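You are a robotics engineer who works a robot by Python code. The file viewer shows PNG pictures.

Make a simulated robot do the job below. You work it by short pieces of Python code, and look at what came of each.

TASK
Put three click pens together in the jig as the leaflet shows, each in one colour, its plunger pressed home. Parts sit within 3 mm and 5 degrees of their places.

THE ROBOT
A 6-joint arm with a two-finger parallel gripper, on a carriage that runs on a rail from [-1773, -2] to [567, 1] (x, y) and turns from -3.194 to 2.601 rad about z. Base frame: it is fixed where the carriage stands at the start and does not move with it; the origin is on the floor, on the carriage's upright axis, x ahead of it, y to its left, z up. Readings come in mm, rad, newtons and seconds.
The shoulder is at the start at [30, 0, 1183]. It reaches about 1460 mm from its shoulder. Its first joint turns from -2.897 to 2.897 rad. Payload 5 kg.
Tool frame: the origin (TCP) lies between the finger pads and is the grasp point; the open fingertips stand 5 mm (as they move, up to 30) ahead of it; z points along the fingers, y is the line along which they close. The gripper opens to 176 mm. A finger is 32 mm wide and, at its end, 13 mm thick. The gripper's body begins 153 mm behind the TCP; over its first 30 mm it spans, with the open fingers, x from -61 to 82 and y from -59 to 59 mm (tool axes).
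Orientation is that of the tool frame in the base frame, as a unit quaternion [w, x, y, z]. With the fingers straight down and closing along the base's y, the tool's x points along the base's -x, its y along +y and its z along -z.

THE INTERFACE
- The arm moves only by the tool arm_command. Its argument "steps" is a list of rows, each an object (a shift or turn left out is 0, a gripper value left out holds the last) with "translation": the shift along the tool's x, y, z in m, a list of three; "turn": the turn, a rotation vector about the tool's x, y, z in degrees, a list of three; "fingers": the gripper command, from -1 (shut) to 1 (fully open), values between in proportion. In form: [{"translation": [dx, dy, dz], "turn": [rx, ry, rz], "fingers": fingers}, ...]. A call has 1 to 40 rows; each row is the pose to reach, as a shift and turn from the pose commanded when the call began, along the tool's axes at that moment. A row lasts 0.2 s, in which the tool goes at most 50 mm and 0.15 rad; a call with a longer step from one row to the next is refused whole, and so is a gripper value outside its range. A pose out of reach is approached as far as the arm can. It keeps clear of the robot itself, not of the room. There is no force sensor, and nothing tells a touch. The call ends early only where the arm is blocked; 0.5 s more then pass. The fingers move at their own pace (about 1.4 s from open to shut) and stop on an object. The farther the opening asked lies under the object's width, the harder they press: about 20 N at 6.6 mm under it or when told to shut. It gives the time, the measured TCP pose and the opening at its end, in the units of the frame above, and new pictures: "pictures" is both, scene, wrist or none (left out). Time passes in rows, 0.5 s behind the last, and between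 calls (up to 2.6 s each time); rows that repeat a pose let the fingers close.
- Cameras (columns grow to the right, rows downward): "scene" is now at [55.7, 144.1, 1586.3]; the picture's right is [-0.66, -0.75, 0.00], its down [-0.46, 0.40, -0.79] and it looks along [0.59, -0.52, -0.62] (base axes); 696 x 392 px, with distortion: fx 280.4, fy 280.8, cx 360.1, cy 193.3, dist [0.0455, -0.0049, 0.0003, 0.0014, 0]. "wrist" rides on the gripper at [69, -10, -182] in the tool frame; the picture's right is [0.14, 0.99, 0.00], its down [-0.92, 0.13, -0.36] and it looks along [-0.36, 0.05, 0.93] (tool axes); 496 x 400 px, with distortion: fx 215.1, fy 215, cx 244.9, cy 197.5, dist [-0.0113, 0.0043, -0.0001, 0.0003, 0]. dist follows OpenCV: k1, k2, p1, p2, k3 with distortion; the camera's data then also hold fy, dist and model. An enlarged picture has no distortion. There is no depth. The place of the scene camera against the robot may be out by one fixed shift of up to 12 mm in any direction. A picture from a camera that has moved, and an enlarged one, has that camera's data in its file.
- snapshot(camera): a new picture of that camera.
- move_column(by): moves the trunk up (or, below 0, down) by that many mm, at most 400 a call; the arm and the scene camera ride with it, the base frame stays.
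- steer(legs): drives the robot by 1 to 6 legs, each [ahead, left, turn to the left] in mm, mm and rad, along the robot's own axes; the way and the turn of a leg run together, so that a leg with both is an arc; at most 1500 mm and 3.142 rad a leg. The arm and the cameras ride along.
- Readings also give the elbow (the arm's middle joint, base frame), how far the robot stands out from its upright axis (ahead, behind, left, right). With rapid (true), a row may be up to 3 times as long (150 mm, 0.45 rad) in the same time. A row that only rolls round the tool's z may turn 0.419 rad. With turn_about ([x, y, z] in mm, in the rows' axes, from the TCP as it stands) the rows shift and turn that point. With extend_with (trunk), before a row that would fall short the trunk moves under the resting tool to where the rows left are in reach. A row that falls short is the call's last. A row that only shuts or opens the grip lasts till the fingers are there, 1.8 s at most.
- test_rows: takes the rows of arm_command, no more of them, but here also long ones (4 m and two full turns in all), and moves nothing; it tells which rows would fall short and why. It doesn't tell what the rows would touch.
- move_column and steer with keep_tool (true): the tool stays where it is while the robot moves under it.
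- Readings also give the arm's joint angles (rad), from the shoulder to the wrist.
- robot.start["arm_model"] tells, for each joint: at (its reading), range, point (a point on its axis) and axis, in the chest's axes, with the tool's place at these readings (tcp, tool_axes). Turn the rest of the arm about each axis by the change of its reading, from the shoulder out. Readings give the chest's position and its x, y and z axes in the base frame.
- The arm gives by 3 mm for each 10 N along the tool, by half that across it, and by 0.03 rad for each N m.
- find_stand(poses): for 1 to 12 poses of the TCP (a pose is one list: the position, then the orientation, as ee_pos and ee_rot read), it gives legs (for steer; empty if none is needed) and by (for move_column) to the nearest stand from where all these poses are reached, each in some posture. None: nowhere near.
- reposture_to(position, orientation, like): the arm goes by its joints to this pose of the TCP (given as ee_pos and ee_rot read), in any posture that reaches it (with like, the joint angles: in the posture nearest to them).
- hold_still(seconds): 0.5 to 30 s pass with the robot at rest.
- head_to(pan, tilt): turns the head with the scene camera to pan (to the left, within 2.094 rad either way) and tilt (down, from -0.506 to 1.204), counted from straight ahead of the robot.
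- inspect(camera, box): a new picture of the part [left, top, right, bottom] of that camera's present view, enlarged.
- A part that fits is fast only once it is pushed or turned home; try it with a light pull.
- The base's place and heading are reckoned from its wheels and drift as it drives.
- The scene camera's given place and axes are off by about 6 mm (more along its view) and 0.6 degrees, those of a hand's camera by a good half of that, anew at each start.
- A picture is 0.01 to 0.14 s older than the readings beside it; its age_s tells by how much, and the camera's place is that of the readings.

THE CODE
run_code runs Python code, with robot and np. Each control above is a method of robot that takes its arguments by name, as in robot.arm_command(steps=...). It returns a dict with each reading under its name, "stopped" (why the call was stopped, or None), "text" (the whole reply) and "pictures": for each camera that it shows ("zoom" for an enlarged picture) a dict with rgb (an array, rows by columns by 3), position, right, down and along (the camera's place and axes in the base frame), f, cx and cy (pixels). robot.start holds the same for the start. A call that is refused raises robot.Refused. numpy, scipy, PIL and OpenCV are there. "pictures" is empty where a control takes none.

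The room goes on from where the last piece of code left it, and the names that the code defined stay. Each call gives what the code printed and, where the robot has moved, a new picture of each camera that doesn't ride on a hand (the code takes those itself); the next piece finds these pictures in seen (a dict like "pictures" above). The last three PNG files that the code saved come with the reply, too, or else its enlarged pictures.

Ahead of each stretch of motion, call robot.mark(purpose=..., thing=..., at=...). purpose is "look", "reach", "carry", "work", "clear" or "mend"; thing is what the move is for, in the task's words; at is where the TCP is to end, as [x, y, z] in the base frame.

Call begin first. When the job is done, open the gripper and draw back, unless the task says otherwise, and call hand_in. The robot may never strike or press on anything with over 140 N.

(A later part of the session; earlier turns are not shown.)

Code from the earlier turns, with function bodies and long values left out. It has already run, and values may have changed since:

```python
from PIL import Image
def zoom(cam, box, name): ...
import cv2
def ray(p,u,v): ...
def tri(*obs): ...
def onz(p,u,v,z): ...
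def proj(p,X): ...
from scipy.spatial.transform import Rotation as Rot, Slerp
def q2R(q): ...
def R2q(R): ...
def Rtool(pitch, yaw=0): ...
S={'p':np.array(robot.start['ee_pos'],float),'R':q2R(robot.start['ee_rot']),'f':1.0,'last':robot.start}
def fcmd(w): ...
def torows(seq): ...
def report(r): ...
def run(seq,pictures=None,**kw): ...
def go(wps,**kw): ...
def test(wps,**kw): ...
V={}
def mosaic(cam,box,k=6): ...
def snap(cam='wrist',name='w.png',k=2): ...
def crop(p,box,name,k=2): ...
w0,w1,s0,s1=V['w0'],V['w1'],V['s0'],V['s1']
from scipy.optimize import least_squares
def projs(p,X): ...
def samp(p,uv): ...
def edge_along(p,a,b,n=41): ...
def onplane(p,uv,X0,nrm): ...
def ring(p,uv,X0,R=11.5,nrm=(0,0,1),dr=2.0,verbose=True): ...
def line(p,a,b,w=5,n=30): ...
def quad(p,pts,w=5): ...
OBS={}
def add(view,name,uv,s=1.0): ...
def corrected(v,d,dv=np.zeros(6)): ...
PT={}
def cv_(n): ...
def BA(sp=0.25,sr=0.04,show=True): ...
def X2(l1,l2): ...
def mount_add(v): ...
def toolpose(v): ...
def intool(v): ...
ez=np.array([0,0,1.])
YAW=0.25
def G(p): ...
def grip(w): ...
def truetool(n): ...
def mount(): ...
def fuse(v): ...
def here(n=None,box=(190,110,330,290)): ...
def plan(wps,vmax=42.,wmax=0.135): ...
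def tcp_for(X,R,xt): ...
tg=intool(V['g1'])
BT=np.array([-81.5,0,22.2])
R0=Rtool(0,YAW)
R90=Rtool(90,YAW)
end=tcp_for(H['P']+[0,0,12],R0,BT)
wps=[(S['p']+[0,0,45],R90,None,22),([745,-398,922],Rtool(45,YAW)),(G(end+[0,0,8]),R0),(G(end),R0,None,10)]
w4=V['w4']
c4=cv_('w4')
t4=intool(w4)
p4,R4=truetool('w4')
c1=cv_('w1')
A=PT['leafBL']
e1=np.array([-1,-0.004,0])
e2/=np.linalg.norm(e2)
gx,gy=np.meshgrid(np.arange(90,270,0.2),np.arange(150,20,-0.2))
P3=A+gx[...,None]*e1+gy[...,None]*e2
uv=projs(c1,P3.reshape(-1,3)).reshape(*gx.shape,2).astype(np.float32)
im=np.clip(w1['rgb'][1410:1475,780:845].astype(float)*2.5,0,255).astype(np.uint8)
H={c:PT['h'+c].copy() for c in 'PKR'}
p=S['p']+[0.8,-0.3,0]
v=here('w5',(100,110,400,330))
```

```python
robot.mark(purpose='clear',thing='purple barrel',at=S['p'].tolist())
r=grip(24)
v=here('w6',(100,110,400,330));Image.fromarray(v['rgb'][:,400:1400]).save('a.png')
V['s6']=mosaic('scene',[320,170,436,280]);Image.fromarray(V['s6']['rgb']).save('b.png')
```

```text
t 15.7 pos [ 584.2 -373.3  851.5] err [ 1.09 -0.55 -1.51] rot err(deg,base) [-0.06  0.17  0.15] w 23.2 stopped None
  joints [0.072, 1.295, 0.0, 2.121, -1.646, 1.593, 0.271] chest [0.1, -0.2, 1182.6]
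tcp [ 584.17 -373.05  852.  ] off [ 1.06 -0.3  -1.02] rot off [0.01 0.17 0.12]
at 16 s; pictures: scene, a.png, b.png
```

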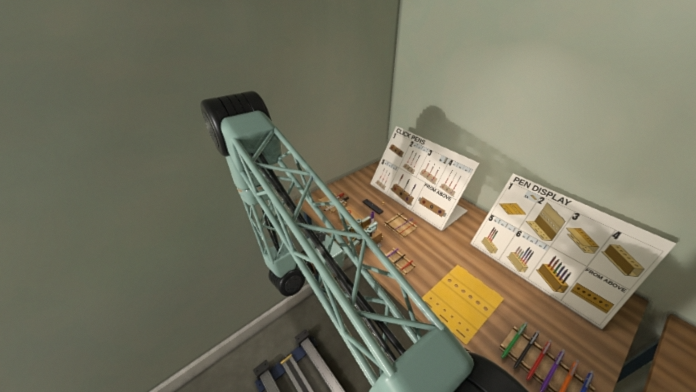

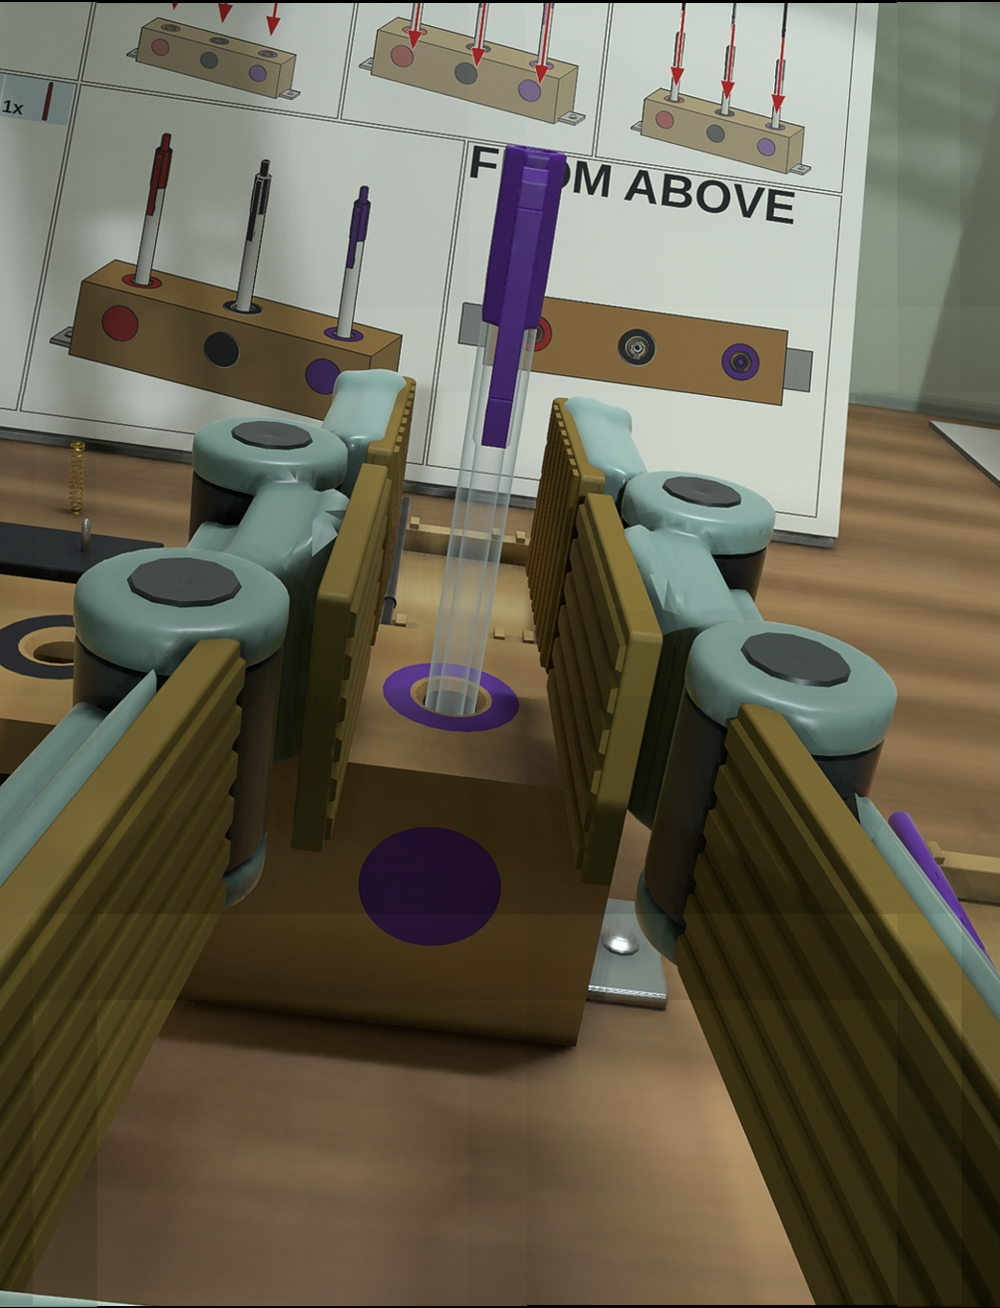

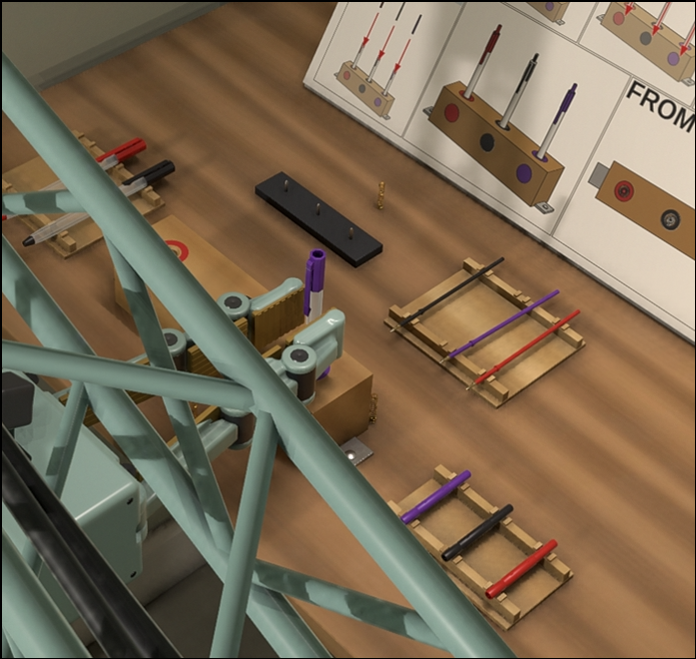

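```python
for k in ('barP tip','barP end','barR tip','barR end','barK tip','barK end','clipK','clipR'): print(k,PT[k])
c3=cv_('w3');c2=cv_('w2')
print(onplane(c3,[(942,511),(830,935),(723,480),(576,1198),(499,448),(396,1177)],[0,0,776.8],ez))
OFF=np.array([-0.2,0.1,-0.3])
tgt=np.array([827.2,-425.5,798.8])
robot.mark(purpose='reach',thing='black barrel',at=tgt.tolist())
wps=[(S['p']+[0,32,6],R0,None,22),([700,-350,900],Rtool(40,YAW)),(G(tgt+[0,0,45]),R90),(G(tgt),R90,None,16)]
r=go(wps)
v=here('w7',(170,110,496,290));Image.fromarray(v['rgb']).save('a.png')
```

```text
barP tip [ 896.97 -344.26  777.68]
barP end [ 897.44 -479.97  775.34]
barR tip [ 861.85 -344.45  777.21]
barR end [ 862.13 -480.04  776.11]
barK tip [ 827.01 -344.77  776.49]
barK end [ 827.23 -480.19  776.87]
clipK [ 827.64 -434.23  785.3 ]
clipR [ 862.55 -434.1   785.73]
[[ 827.2  -480.16  776.8 ]
 [ 826.75 -405.63  776.8 ]
 [ 862.23 -480.1   776.8 ]
 [ 861.78 -343.55  776.8 ]
 [ 897.53 -480.08  776.8 ]
 [ 896.96 -343.49  776.8 ]]
t 20.0 pos [ 826.8 -427.2  797.8] err [-0.6 -1.6 -1.3] rot err(deg,base) [ 0.08  0.24 -0.09] w 23.2 stopped None
  joints [0.492, 1.037, 0.0, 1.445, -0.003, 0.665, -2.065] chest [0.1, -0.3, 1182.6]
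tcp [ 827.   -427.27  798.06] off [-0.4  -1.67 -1.04] rot off [ 0.11  0.29 -0.02]
at 20 s; pictures: scene, a.png
```

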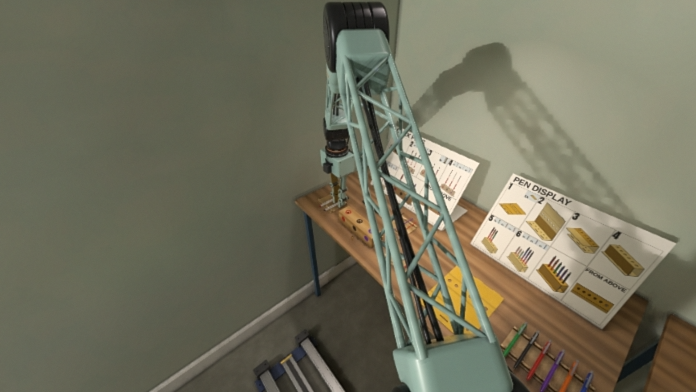

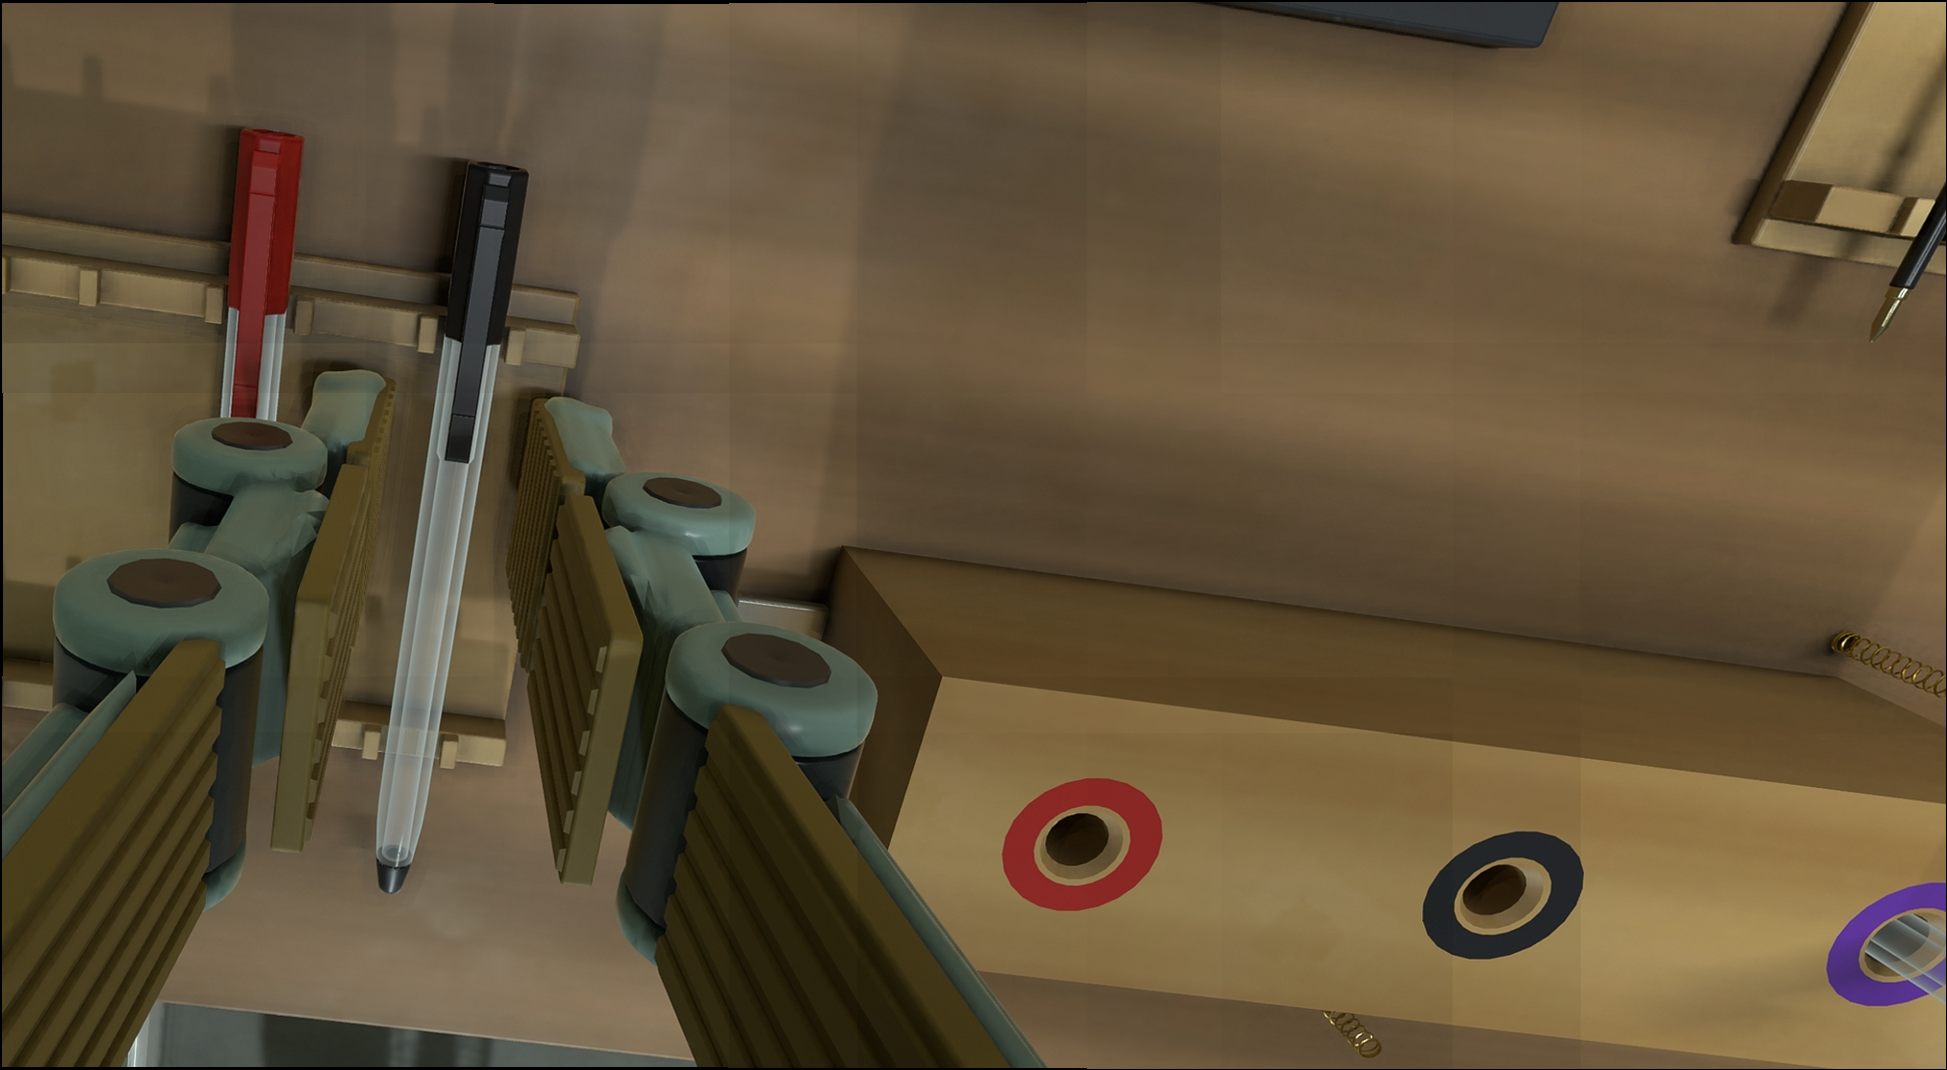

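```python
w7=V['w7'];c7=cv_('w7')
add('w7','hR',ring(c7,(1082,844),PT['hR'],R=12.4),0.3);add('w7','hK',ring(c7,(1503,895),PT['hK'],R=12.4),0.3)
for n,u,s in (('jBL',(942,677),1),('jbotBL',(845,546),1.5),('refK tip',(1872,342),2),('sprA top',(1370,1046),2),('sprC bot',(1841,640),2),('barR end',(273,132),2),('barK end',(498,166),2),('clipK',(456,461),2),('barK tip',(390,889),2),('rk1',(578,294),1.5),('rk2',(579,335),1.5),('rk3',(575,367),1.5)): add('w7',n,u,s)
for vn in ('w5','w6'):
    c=cv_(vn);add(vn,'dP',ring(c,projs(c,PT['dP'])[0],PT['dP'],R=11.9,nrm=(0,1,0)),0.4)
add('w6','hP',ring(cv_('w6'),(851,696),PT['hP'],R=12.4),0.4);add('w6','jbotFR',(976,1046),1);add('w5','jbotFR',(967,1050),1)
add('w6','sprB top',(478,444),2);add('w6','sprB bot',(476,513),2);add('w5','sprB top',(482,445),2);add('w5','sprB bot',(480,514),2)
BA(sp=0.45,sr=0.04,show=['h','spr'])
H={c:PT['h'+c].copy() for c in 'PKR'}
r=grip(0)
v=here('g2',(170,110,330,290));p,R=toolpose(v);zb=p[2]-776.8
q=onplane(intool(v),[(390,889),(498,166)],[0,0,zb],ez);print(q);BT=np.array([q[0][0],0,zb])
end=tcp_for(H['K']+[0,0,12],R0,BT)
robot.mark(purpose='carry',thing='black barrel',at=end.tolist())
wps=[(S['p']+[0,0,48],R90,None,22),([745,-398,922],Rtool(45,YAW)),(G(end+[0,0,8]),R0),(G(end),R0,None,10)]
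r=go(wps)
v=here('w8',(100,110,400,330));Image.fromarray(v['rgb']).save('a.png')
```

```text
ring [ 723.14 -395.17  812.63] 12.32 mad 0.03
ring [ 653.8  -395.36  812.61] 12.28 mad 0.027
ring [ 582.71 -368.34  789.86] 11.94 mad 0.02
ring [ 582.69 -368.34  789.83] 11.98 mad 0.014
ring [ 582.8  -393.61  812.61] 12.34 mad 0.034
cost 45.1 n 236
wrist [ 0.15 -0.24  0.05  0.86 -2.47 -1.69] sd [0.07 0.04 0.07 0.56 0.42 0.44]
scene [-0.44  0.54 -0.7   4.82 -2.62  1.33] sd [0.21 0.16 0.16 3.22 4.45 2.71]
s0 dv [ 0.01  0.   -0.    0.02 -0.09  0.03] rms 1.3 []
s1 dv [-0.01 -0.01  0.   -0.05  0.08 -0.01] rms 0.76 []
s2 dv [ 0.01  0.01 -0.    0.04 -0.09  0.02] rms 0.57 []
s4 dv [-0.01  0.   -0.    0.    0.09 -0.04] rms 0.89 []
w0 dv [-0.02 -0.   -0.   -0.36  0.16  0.34] rms 0.98 []
w1 dv [ 0.02 -0.01 -0.03 -0.02 -0.3  -0.01] rms 0.69 []
w2 dv [ 0.01 -0.01  0.02  0.5  -0.29 -0.05] rms 0.8 []
w3 dv [ 0.01 -0.03  0.   -0.56 -0.08  1.04] rms 0.4 []
w4 dv [-0.02  0.04  0.03  0.12  0.32 -0.34] rms 0.73 []
w5 dv [ 0.01 -0.02 -0.01  0.33 -0.12 -0.15] rms 2.0 []
w6 dv [ 0.01  0.01  0.    0.24 -0.12  0.  ] rms 0.59 []
w7 dv [-0.02  0.03 -0.   -0.26  0.42 -0.61] rms 0.72 []
hP [ 582.37 -394.17  812.42] [0.55 0.46 0.33]
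hK [ 652.36 -394.12  812.42] [0.53 0.4  0.34]
hR [ 722.33 -394.06  812.46] [0.51 0.35 0.34]
sprA top [ 630.86 -338.34  783.47] [0.65 0.52 0.57]
sprA bot [ 630.65 -337.71  759.66] [0.73 0.73 1.92]
sprB top [ 703.66 -581.06  784.05] [0.62 0.56 0.57]
sprB bot [ 704.01 -580.95  759.44] [0.62 0.59 0.61]
sprC top [ 554.96 -427.48  783.21] [1.24 0.69 0.95]
sprC bot [ 555.97 -427.41  759.98] [1.24 0.64 0.98]
t 20.8 pos [ 826.9 -427.1  798.2] err [-0.5 -1.5 -0.9] rot err(deg,base) [-0.    0.32 -0.09] w 8.6 stopped None
  joints [0.492, 1.035, 0.0, 1.447, -0.003, 0.663, -2.065] chest [0.1, -0.2, 1182.6]
tcp [ 827.09 -427.19  798.47] off [-0.31 -1.59 -0.63] rot off [ 0.05  0.28 -0.03]
[[-82.81  -0.85  21.67]
 [ 53.09  -0.37  21.67]]
t 24.6 pos [ 653.9 -371.9  907. ] err [ 1.43  0.65 -0.53] rot err(deg,base) [0.06 0.06 0.15] w 8.6 stopped None
  joints [0.063, 1.196, 0.0, 2.039, -1.641, 1.576, 0.091] chest [0.0, -0.1, 1182.7]
tcp [ 654.05 -371.66  906.77] off [ 1.58  0.88 -0.76] rot off [0.09 0.   0.15]
at 25 s; pictures: scene, a.png
```

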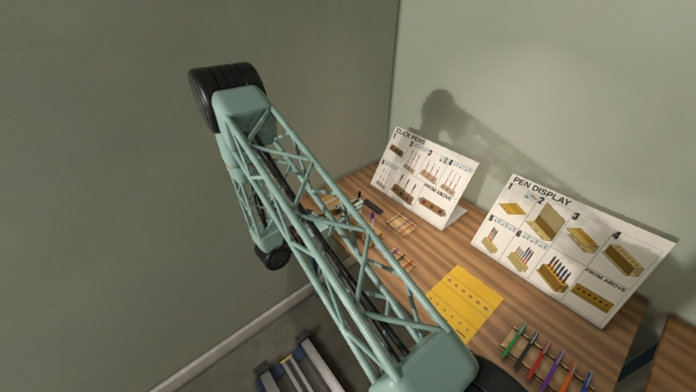

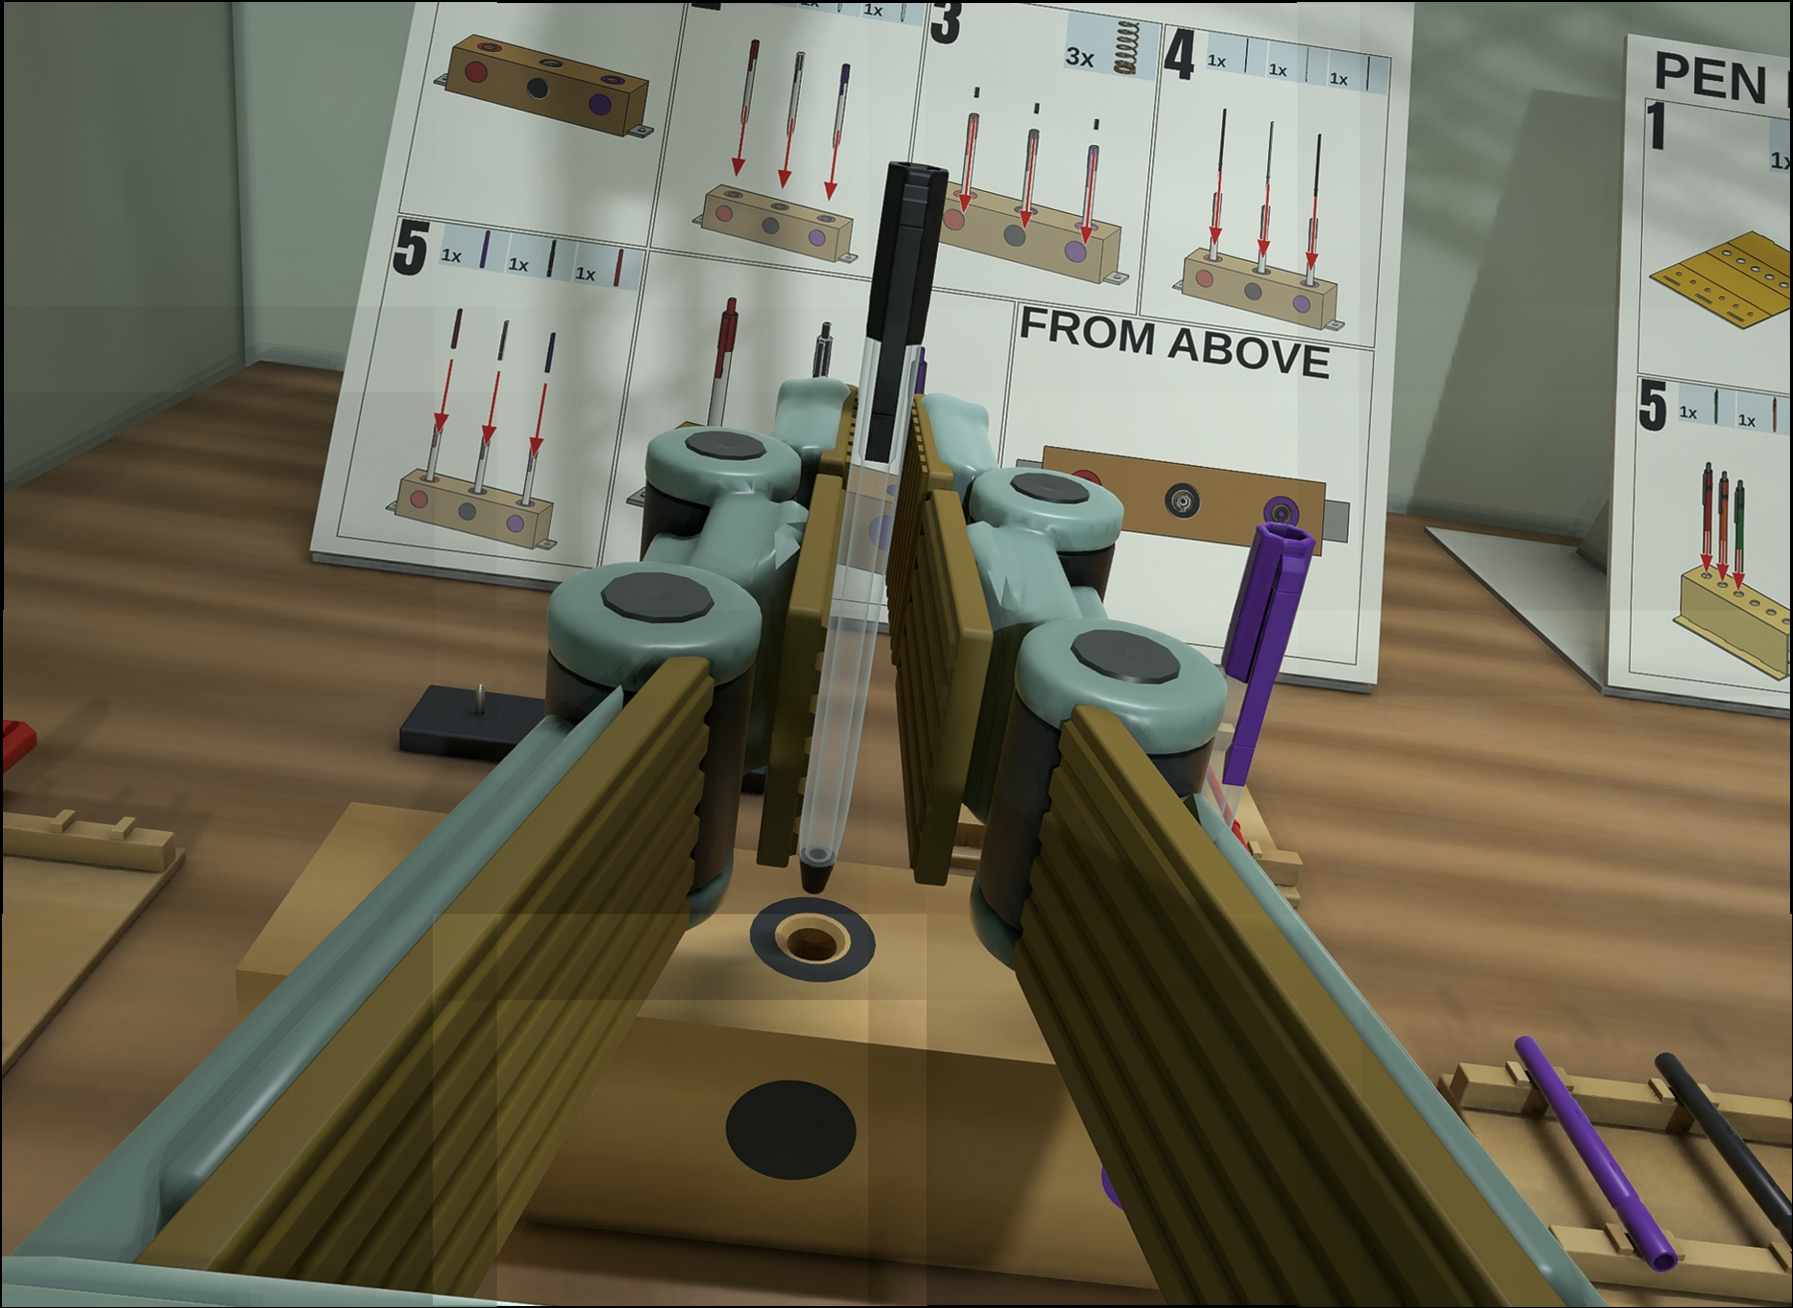

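```python
w8=V['w8'];c8=cv_('w8')
add('w8','hK',ring(c8,(812,939),PT['hK'],R=12.4),0.3);add('w8','dK',ring(c8,(791,1129),PT['dK'],R=11.9,nrm=(0,1,0)),0.3)
for n,u,s in (('jBL',(351,802),1.5),('jFL',(236,969),1.5),('leafBL',(310,551),1.5),('pl3',(431,686),2.5),('pl2',(402,730),2.5),('rk2',(173,833),2),('rk1',(185,851),2),('plP end',(1523,1043),2),('plP tip',(1664,1260),1.5),('plK end',(1664,1059),2)): add('w8',n,u,s)
for n,u in (('plP end',(467,475)),('plK end',(510,509)),('plR end',(553,544)),('plK tip',(446,556)),('plR tip',(490,593)),('plP tip',(403,521))): add('s6',n,u,2)
add('w0','plP end',(613,58),2);add('w0','plP tip',(801,87),1.5);add('w4','plR end',(1513,1041),2);add('w4','plR tip',(1650,1255),1.5);add('w5','plP end',(1295,824),2);add('w5','plP tip',(1391,1011),1.5)
for n,u in (('sprB top',(381,183)),('sprB bot',(381,207)),('jBR',(372,371)),('refK end',(503,260))): add('s6',n,u,2)
del OBS[('w5','sprB top')],OBS[('w5','sprB bot')]
BA(sp=0.45,sr=0.04,show=['h','pl'])
p8,R8=truetool('w8');print(p8,'hole in tool',R8.T@(PT['hK']-p8),'tip',onplane(intool(w8),[(814,889),(919,167)],[0,0,21.9],ez))
AM=robot.start['arm_model'];JI=[0,1,3,4,5,6]
def FK(q):
    p=np.array(AM['tcp'],float);R=np.array(AM['tool_axes'],float).T
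    for k in range(5,-1,-1):
        j=JI[k];ax=np.array(AM['axis'][j]);Q=Rot.from_rotvec(ax/np.linalg.norm(ax)*(q[k]-AM['at'][j])).as_matrix();o=np.array(AM['point'][j])
        p=o+Q@(p-o);R=Q@R
    return p+np.array([0.1,-0.2,1182.6]),R
def IK(p,R,q0):
    def f(q):
        a,b=FK(q);return np.r_[a-p,300*Rot.from_matrix(b@R.T).as_rotvec()]
    return least_squares(f,q0).x
JQ={'w1':[0.185,0.674,2.049,-1.368,0.841,-0.571],'w2':[0.461,1.035,1.251,0,0.853,-2.032],'w3':[0.456,1.107,1.251,0,0.78,-2.026],'w4':[0.07,1.204,2.182,-1.642,1.59,0.243],'w5':[0.073,1.293,2.129,-1.653,1.593,0.276],'w6':[0.072,1.295,2.121,-1.646,1.593,0.271],'w7':[0.492,1.037,1.445,-0.003,0.665,-2.065],'w8':[0.063,1.196,2.039,-1.641,1.576,0.091]}
for n,q in JQ.items():
    p,R=truetool(n);qa=IK(p,R,q);qc=IK(*V[n]['cmd'],q);qu=IK(V[n]['cmd'][0]+[0,0,10],V[n]['cmd'][1],q)
    print(n,'FK-true',FK(q)[0]-p,'read-cmd mrad',np.round((np.array(q)-qc)*1000,1),'true-cmd',np.round((qa-qc)*1000,1),'dq/10mm down',np.round((qc-qu)*1000,1))
```

```text
ring [ 652.97 -393.    812.42] 12.38 mad 0.029
ring [ 652.86 -367.81  789.02] 12.05 mad 0.025
cost 48.7 n 271
wrist [ 0.17 -0.21  0.02  0.63 -2.31 -1.31] sd [0.07 0.03 0.06 0.53 0.39 0.42]
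scene [-0.47  0.51 -0.76  5.09 -3.07  2.26] sd [0.2  0.14 0.15 3.02 4.21 2.59]
s0 dv [ 0.01  0.    0.    0.02 -0.07  0.01] rms 1.31 []
s1 dv [-0.01 -0.01  0.   -0.05  0.08 -0.01] rms 0.73 []
s2 dv [ 0.01  0.01 -0.    0.05 -0.08  0.02] rms 0.55 []
s4 dv [-0.01  0.   -0.    0.    0.1  -0.04] rms 0.89 []
s6 dv [ 0.   -0.   -0.   -0.01 -0.05  0.03] rms 1.29 []
w0 dv [-0.02 -0.01  0.   -0.32  0.15  0.27] rms 0.98 []
w1 dv [ 0.02 -0.02 -0.04 -0.17 -0.24 -0.08] rms 0.7 []
w2 dv [ 0.01 -0.01  0.01  0.5  -0.28 -0.01] rms 0.77 []
w3 dv [ 0.01 -0.03 -0.01 -0.56 -0.1   1.02] rms 0.41 []
w4 dv [-0.03  0.01  0.02  0.07  0.36 -0.67] rms 0.5 []
w5 dv [-0.    0.   -0.    0.15  0.03 -0.02] rms 0.48 []
w6 dv [ 0.01 -0.01 -0.    0.18 -0.04 -0.19] rms 0.87 []
w7 dv [-0.02  0.03 -0.01 -0.24  0.38 -0.59] rms 0.75 []
w8 dv [ 0.02  0.03  0.02  0.38 -0.28  0.41] rms 0.64 []
hP [ 582.55 -394.21  812.22] [0.54 0.41 0.31]
hK [ 652.54 -394.12  812.23] [0.51 0.36 0.3 ]
hR [ 722.46 -394.    812.26] [0.49 0.32 0.31]
pl0 [ 668.26 -547.43  767.49] [0.83 0.64 1.  ]
pl1 [ 667.73 -520.06  767.01] [0.85 0.65 1.1 ]
pl2 [ 776.14 -519.81  766.97] [0.57 0.45 0.62]
pl3 [ 776.87 -547.12  767.43] [0.58 0.47 0.64]
plP end [ 477.82 -432.58  774.67] [0.76 0.79 0.74]
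plP tip [ 477.49 -374.43  774.96] [0.73 0.63 0.61]
plK end [ 442.22 -433.27  774.24] [1.14 1.18 1.08]
plR end [ 407.62 -432.84  774.46] [1.1  1.3  1.15]
plR tip [ 407.07 -375.28  774.58] [1.13 1.06 1.1 ]
[ 653.61 -372.17  907.  ] hole in tool [-94.74   1.22  22.06] tip [[-83.25   0.12  21.9 ]
 [ 52.83  -0.11  21.9 ]]
w1 FK-true [-0.37 -0.9  -1.59] read-cmd mrad [ 1.7  4.6 -3.8  1.8 -0.5 -4.1] true-cmd [ 0.3  2.2 -3.6  3.2 -0.1 -4. ] dq/10mm down [  0.   14.    2.6 -14.4  -3.4  21.7]
w2 FK-true [ 0.42 -0.89 -0.71] read-cmd mrad [ 0.2  1.2  1.9 -0.  -5.7 -0.6] true-cmd [-0.4 -0.2  3.5 -0.1 -5.1  1.4] dq/10mm down [ -0.   10.    0.9   0.  -10.9   0. ]
w3 FK-true [ 0.7  -1.14 -0.15] read-cmd mrad [-0.1 -1.   3.7  0.  -6.3  5.1] true-cmd [-0.3 -1.8  5.4  2.2 -5.2  4.5] dq/10mm down [ 0.  11.  -1.7  0.  -9.3  0. ]
w4 FK-true [ 0.67 -0.11  0.  ] read-cmd mrad [-1.2 -0.4 -0.4  2.   1.  -1.6] true-cmd [-1.3 -0.4  1.4  1.6  0.9 -1. ] dq/10mm down [-0.  16.9 -9.8  0.1  0.5  7.1]
w5 FK-true [ 0.27 -0.03 -0.49] read-cmd mrad [ 1.4  1.   5.3 -9.1  1.8  2.6] true-cmd [ 1.3  0.4  6.1 -8.7  2.   3.1] dq/10mm down [ -0.   16.4 -11.4   0.1   0.4   4.9]
w6 FK-true [ 0.02 -0.05 -0.69] read-cmd mrad [ 0.4  3.  -2.7 -2.1  1.8 -2.4] true-cmd [ 0.3  1.5 -1.4 -2.4  1.1 -2.7] dq/10mm down [ -0.   16.4 -11.4   0.1   0.4   4.9]
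w7 FK-true [-0.3  -0.74 -1.48] read-cmd mrad [ 1.8  4.7 -7.4 -3.   8.1  0.2] true-cmd [ 1.3  3.  -7.4 -1.5 10.3  0. ] dq/10mm down [ -0.   11.6  -1.5  -0.  -10.1   0. ]
w8 FK-true [-0.26 -0.16 -1.46] read-cmd mrad [-0.3  2.5 -1.2 -2.9 -0.9 -0.8] true-cmd [-0.6  0.2 -1.  -1.5 -1.2 -0.7] dq/10mm down [-0.  16.1 -9.2  0.   0.5  6.9]
at 25 s; pictures: none, as the robot has not moved
```

```python
H={c:PT['h'+c].copy() for c in 'PKR'}
p=S['p']+[-0.5,0.2,0]
robot.mark(purpose='carry',thing='black barrel',at=(p-[0,0,53]).tolist())
r=go([(p-[0,0,10],R0,None,10),(p-[0,0,44],R0,None,14),(p-[0,0,53],R0,None,6)])
robot.mark(purpose='clear',thing='black barrel',at=S['p'].tolist())
r=grip(24)
v=here('w9',(100,110,400,330));Image.fromarray(v['rgb']).save('a.png')
```

```text
t 26.2 pos [ 651.8 -373.   854.8] err [-0.17 -0.65  0.27] rot err(deg,base) [0.   0.   0.21] w 8.6 stopped None
  joints [0.065, 1.279, 0.0, 1.986, -1.641, 1.581, 0.124] chest [-0.1, -0.1, 1182.7]
t 26.9 pos [ 653.1 -373.   852.6] err [ 1.13 -0.65 -1.93] rot err(deg,base) [-0.34 -0.    0.09] w 23.4 stopped None
  joints [0.063, 1.283, 0.0, 1.984, -1.641, 1.583, 0.127] chest [0.1, -0.2, 1182.6]
tcp [ 653.07 -372.01  852.68] off [ 1.1   0.34 -1.85] rot off [-0.2  -0.05  0.17]
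at 27 s; pictures: scene, a.png
```

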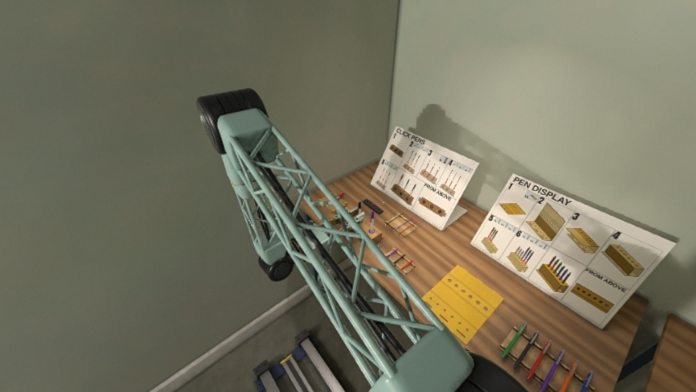

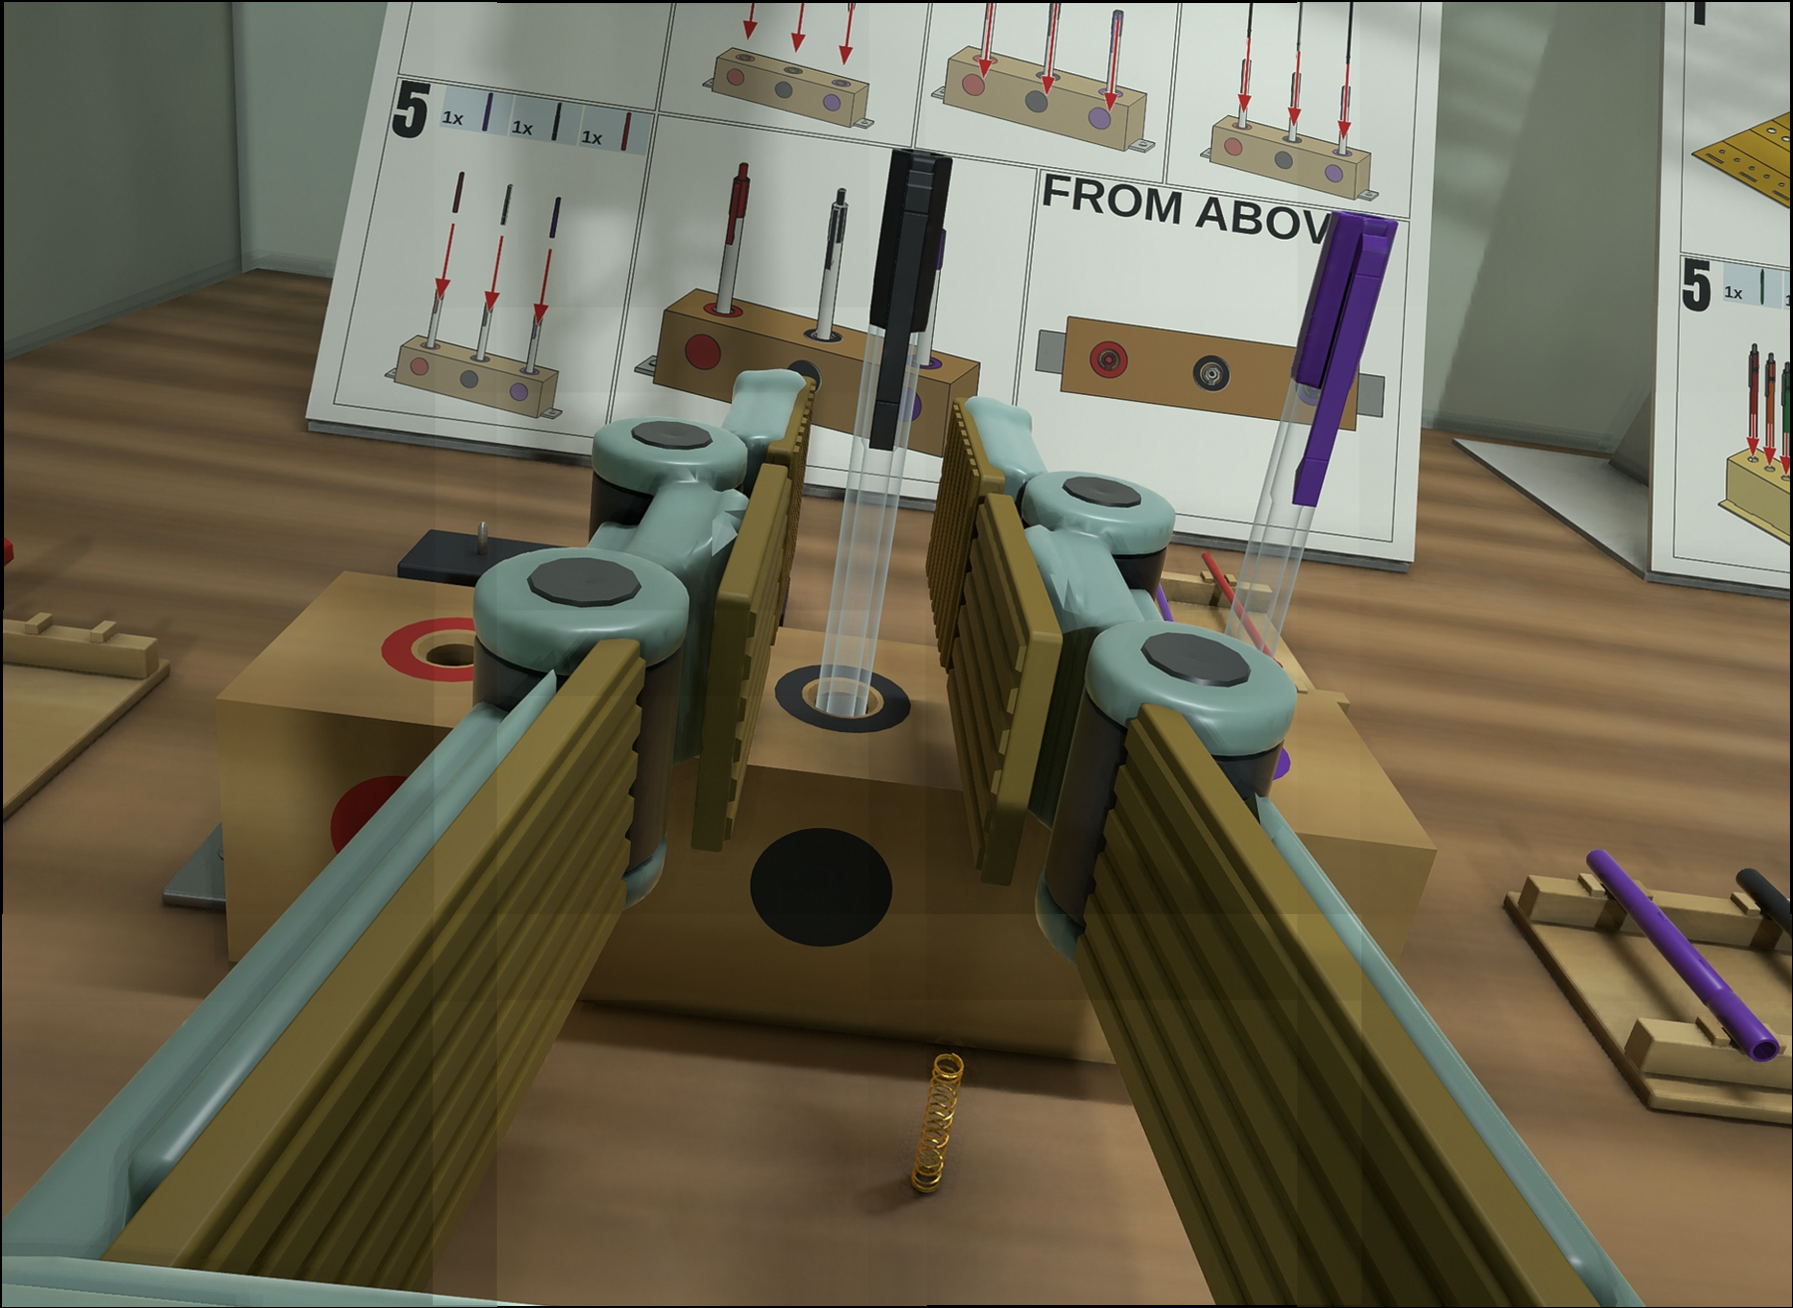

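```python
w9=V['w9'];c9=cv_('w9')
add('w9','hK',ring(c9,(842,697),PT['hK'],R=12.4),0.4);add('w9','dK',ring(c9,(821,887),PT['dK'],R=11.9,nrm=(0,1,0)),0.3)
for n,u,s in (('jBL',(343,571),1.5),('jFL',(217,698),1.5),('jFR',(1437,850),1.5),('jbotFL',(229,962),1.5),('leafBL',(306,417),1.5),('sprA top',(949,1064),1.5),('sprA bot',(926,1182),1.5),('plP end',(1596,857),2),('plP tip',(1764,1049),1.5),('plK end',(1746,877),2),('refR end',(1205,556),2)): add('w9',n,u,s)
tgt=np.array([862.1,-425.0,798.8])
robot.mark(purpose='reach',thing='red barrel',at=tgt.tolist())
wps=[(S['p']+[0,32,6],R0,None,22),([760,-355,900],Rtool(42,YAW)),(G(tgt+[0,0,45]),R90),(G(tgt),R90,None,16)]
r=go(wps)
v=here('w10',(170,110,496,290));Image.fromarray(v['rgb']).save('a.png')
```

```text
ring [ 653.21 -393.22  812.23] 12.35 mad 0.033
ring [ 653.16 -367.79  789.57] 11.96 mad 0.013
t 31.3 pos [ 861.8 -425.5  797.1] err [-0.5 -0.4 -2. ] rot err(deg,base) [ 0.16  0.16 -0.09] w 23.1 stopped None
  joints [0.473, 1.072, 0.0, 1.349, -0.002, 0.724, -2.046] chest [0.2, -0.2, 1182.6]
tcp [ 861.93 -425.74  797.17] off [-0.37 -0.64 -1.93] rot off [ 0.11  0.24 -0.11]
at 31 s; pictures: scene, a.png
```

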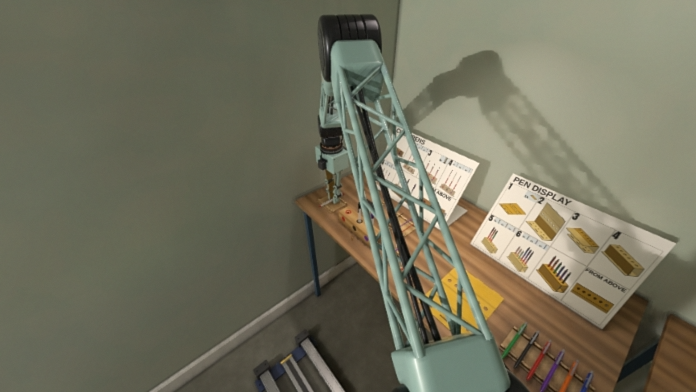

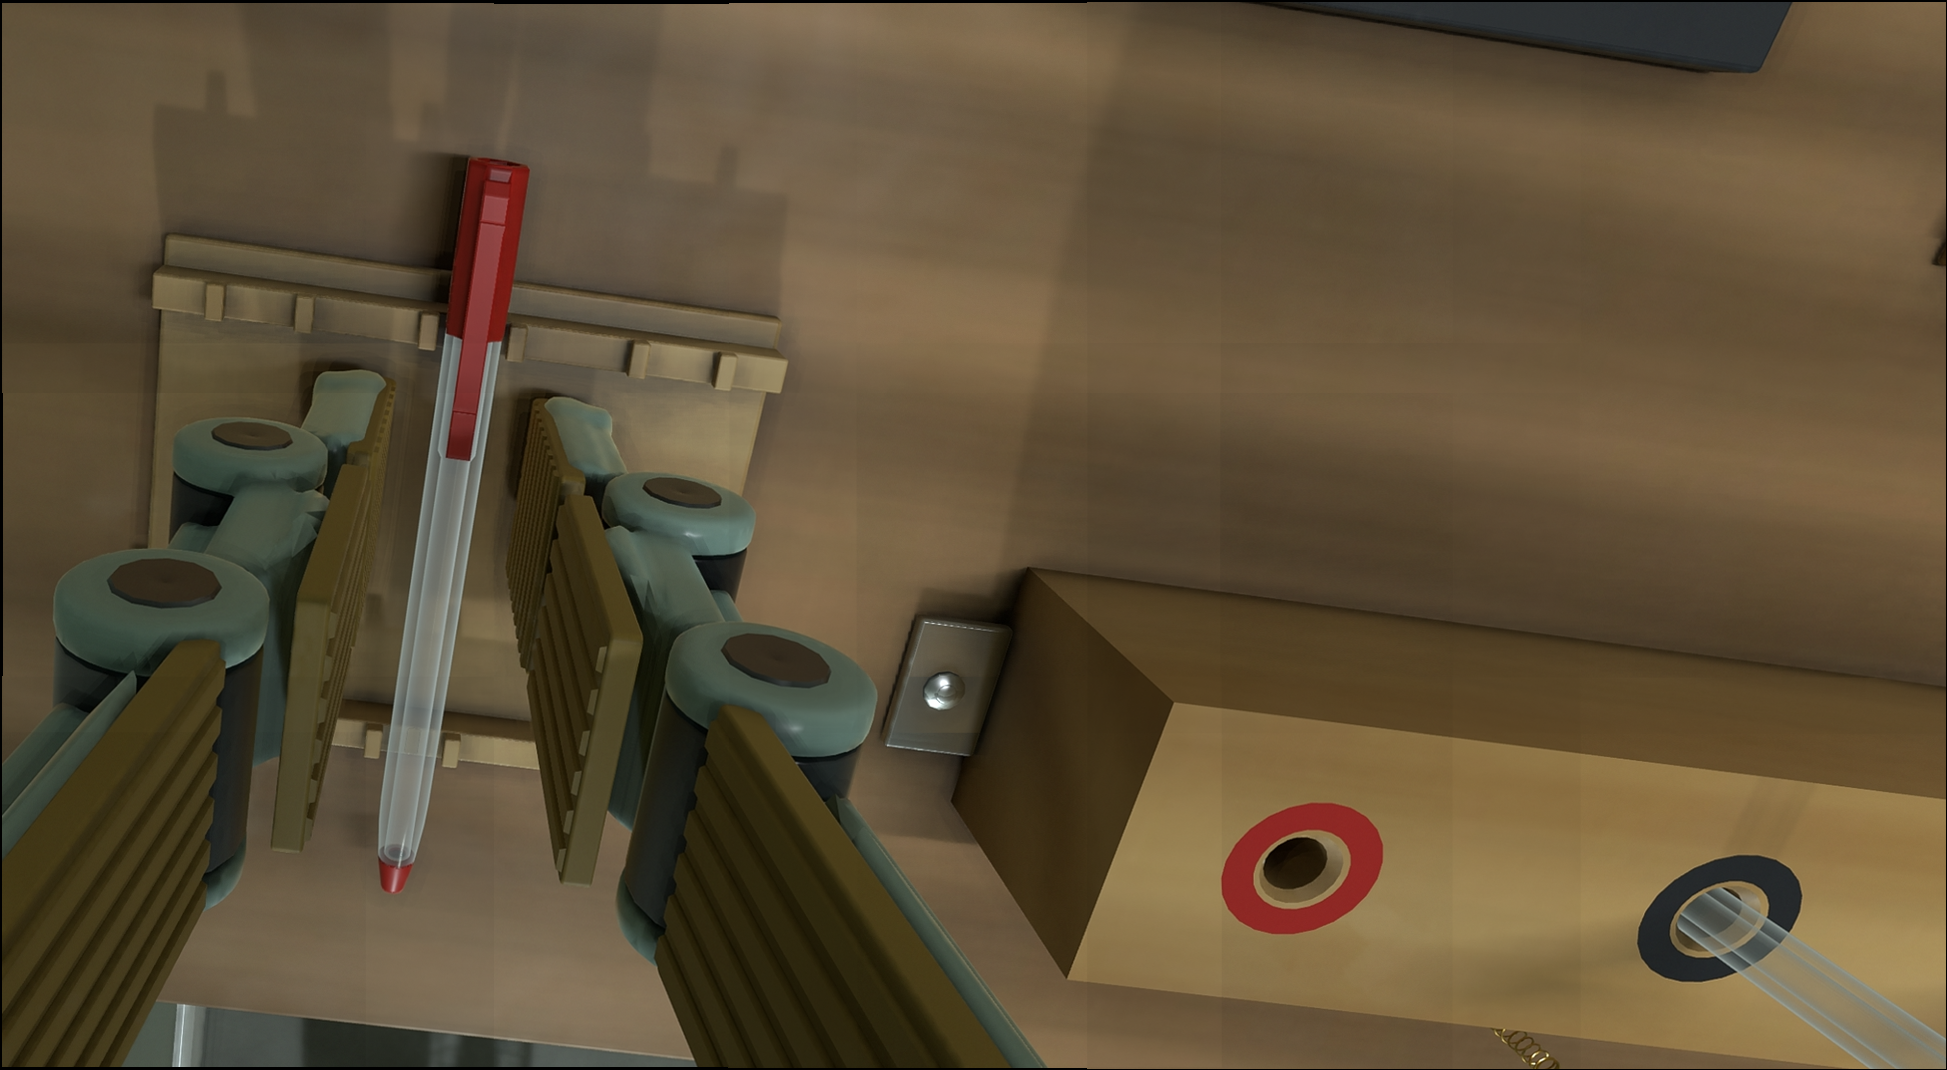

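```python
w10=V['w10'];c=cv_('w10')
add('w10','hR',ring(c,(1302,868),PT['hR'],R=12.4),0.3);add('w10','hK',ring(c,(1720,918),PT['hK'],R=12.4),0.4)
for n,u,s in (('jBL',(1173,702),1),('jFL',(1067,979),1),('jbotBL',(1029,567),1.5),('jbotFL',(951,800),1.5),('barR end',(499,162),2),('clipR',(458,459),2),('barR tip',(393,888),2),('rk0',(167,235),1.5),('rk1',(780,319),1.5),('rk2',(787,361),1.5),('rk3',(781,392),1.5),('pl1',(1760,70),2.5)): add('w10',n,u,s)
r=grip(0)
v=here('g3',(170,110,330,290));p,R=toolpose(v);zb=p[2]-776.8
q=onplane(intool(v),[(393,888),(499,162)],[0,0,zb],ez);print(q);BT=np.array([q[0][0],0,zb])
end=tcp_for(H['R']+[0,0,12],R0,BT)
robot.mark(purpose='carry',thing='red barrel',at=end.tolist())
wps=[(S['p']+[0,0,48],R90,None,22),([795,-398,915],Rtool(45,YAW)),(G(end+[0,0,8]),R0),(G(end),R0,None,10)]
r=go(wps)
v=here('w11',(100,110,496,330));Image.fromarray(v['rgb']).save('a.png')
```

```text
ring [ 722.91 -393.94  812.26] 12.35 mad 0.026
ring [ 653.23 -394.03  812.23] 12.35 mad 0.025
t 32.1 pos [ 861.8 -425.5  797.2] err [-0.5 -0.4 -1.9] rot err(deg,base) [-0.    0.16 -0.09] w 8.9 stopped None
  joints [0.473, 1.072, 0.0, 1.349, -0.002, 0.724, -2.046] chest [0.1, -0.2, 1182.6]
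tcp [ 861.88 -425.71  797.26] off [-0.42 -0.61 -1.84] rot off [ 0.04  0.22 -0.11]
[[-81.69  -0.44  20.46]
 [ 53.52  -0.47  20.46]]
t 36.0 pos [ 722.5 -374.   904.9] err [-0.08 -0.36 -1.34] rot err(deg,base) [ 0.06 -0.17  0.15] w 8.9 stopped None
  joints [0.061, 1.204, 0.0, 1.883, -1.635, 1.566, -0.051] chest [0.0, -0.2, 1182.6]
tcp [ 722.49 -374.14  905.22] off [-0.09 -0.5  -1.03] rot off [ 0.05 -0.11  0.05]
at 36 s; pictures: scene
```

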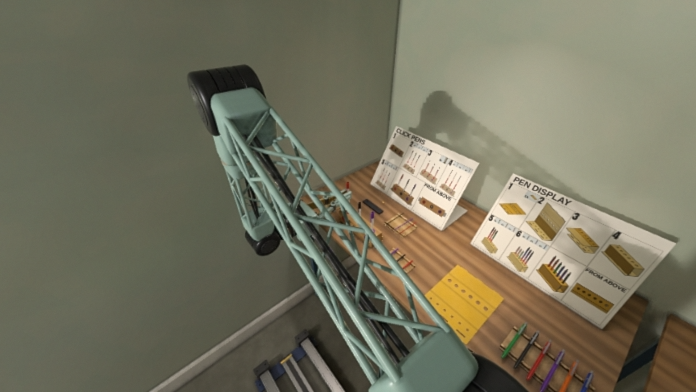

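```python
w11=V['w11'];c=cv_('w11');print(w11['rgb'].shape)
add('w11','hR',ring(c,projs(c,PT['hR'])[0],PT['hR'],R=12.4),0.3);add('w11','dR',ring(c,projs(c,PT['dR'])[0],PT['dR'],R=11.9,nrm=(0,1,0)),0.3)
t=intool(w11);print('hole in tool',onplane(t,OBS[('w11','hR')][0],[0,0,BT[2]],ez), 'tcp z above jig',toolpose(w11)[0][2]-812.25)
Image.fromarray(w11['rgb'][100:,500:2300]).save('a.png')
```

```text
(1308, 2365, 3)
ring [ 721.45 -392.64  812.26] 12.32 mad 0.031
ring [ 721.33 -367.75  788.92] 11.96 mad 0.019
hole in tool [[-94.48   1.41  20.46]] tcp z above jig 92.96703453608984
at 36 s; pictures: a.png
```

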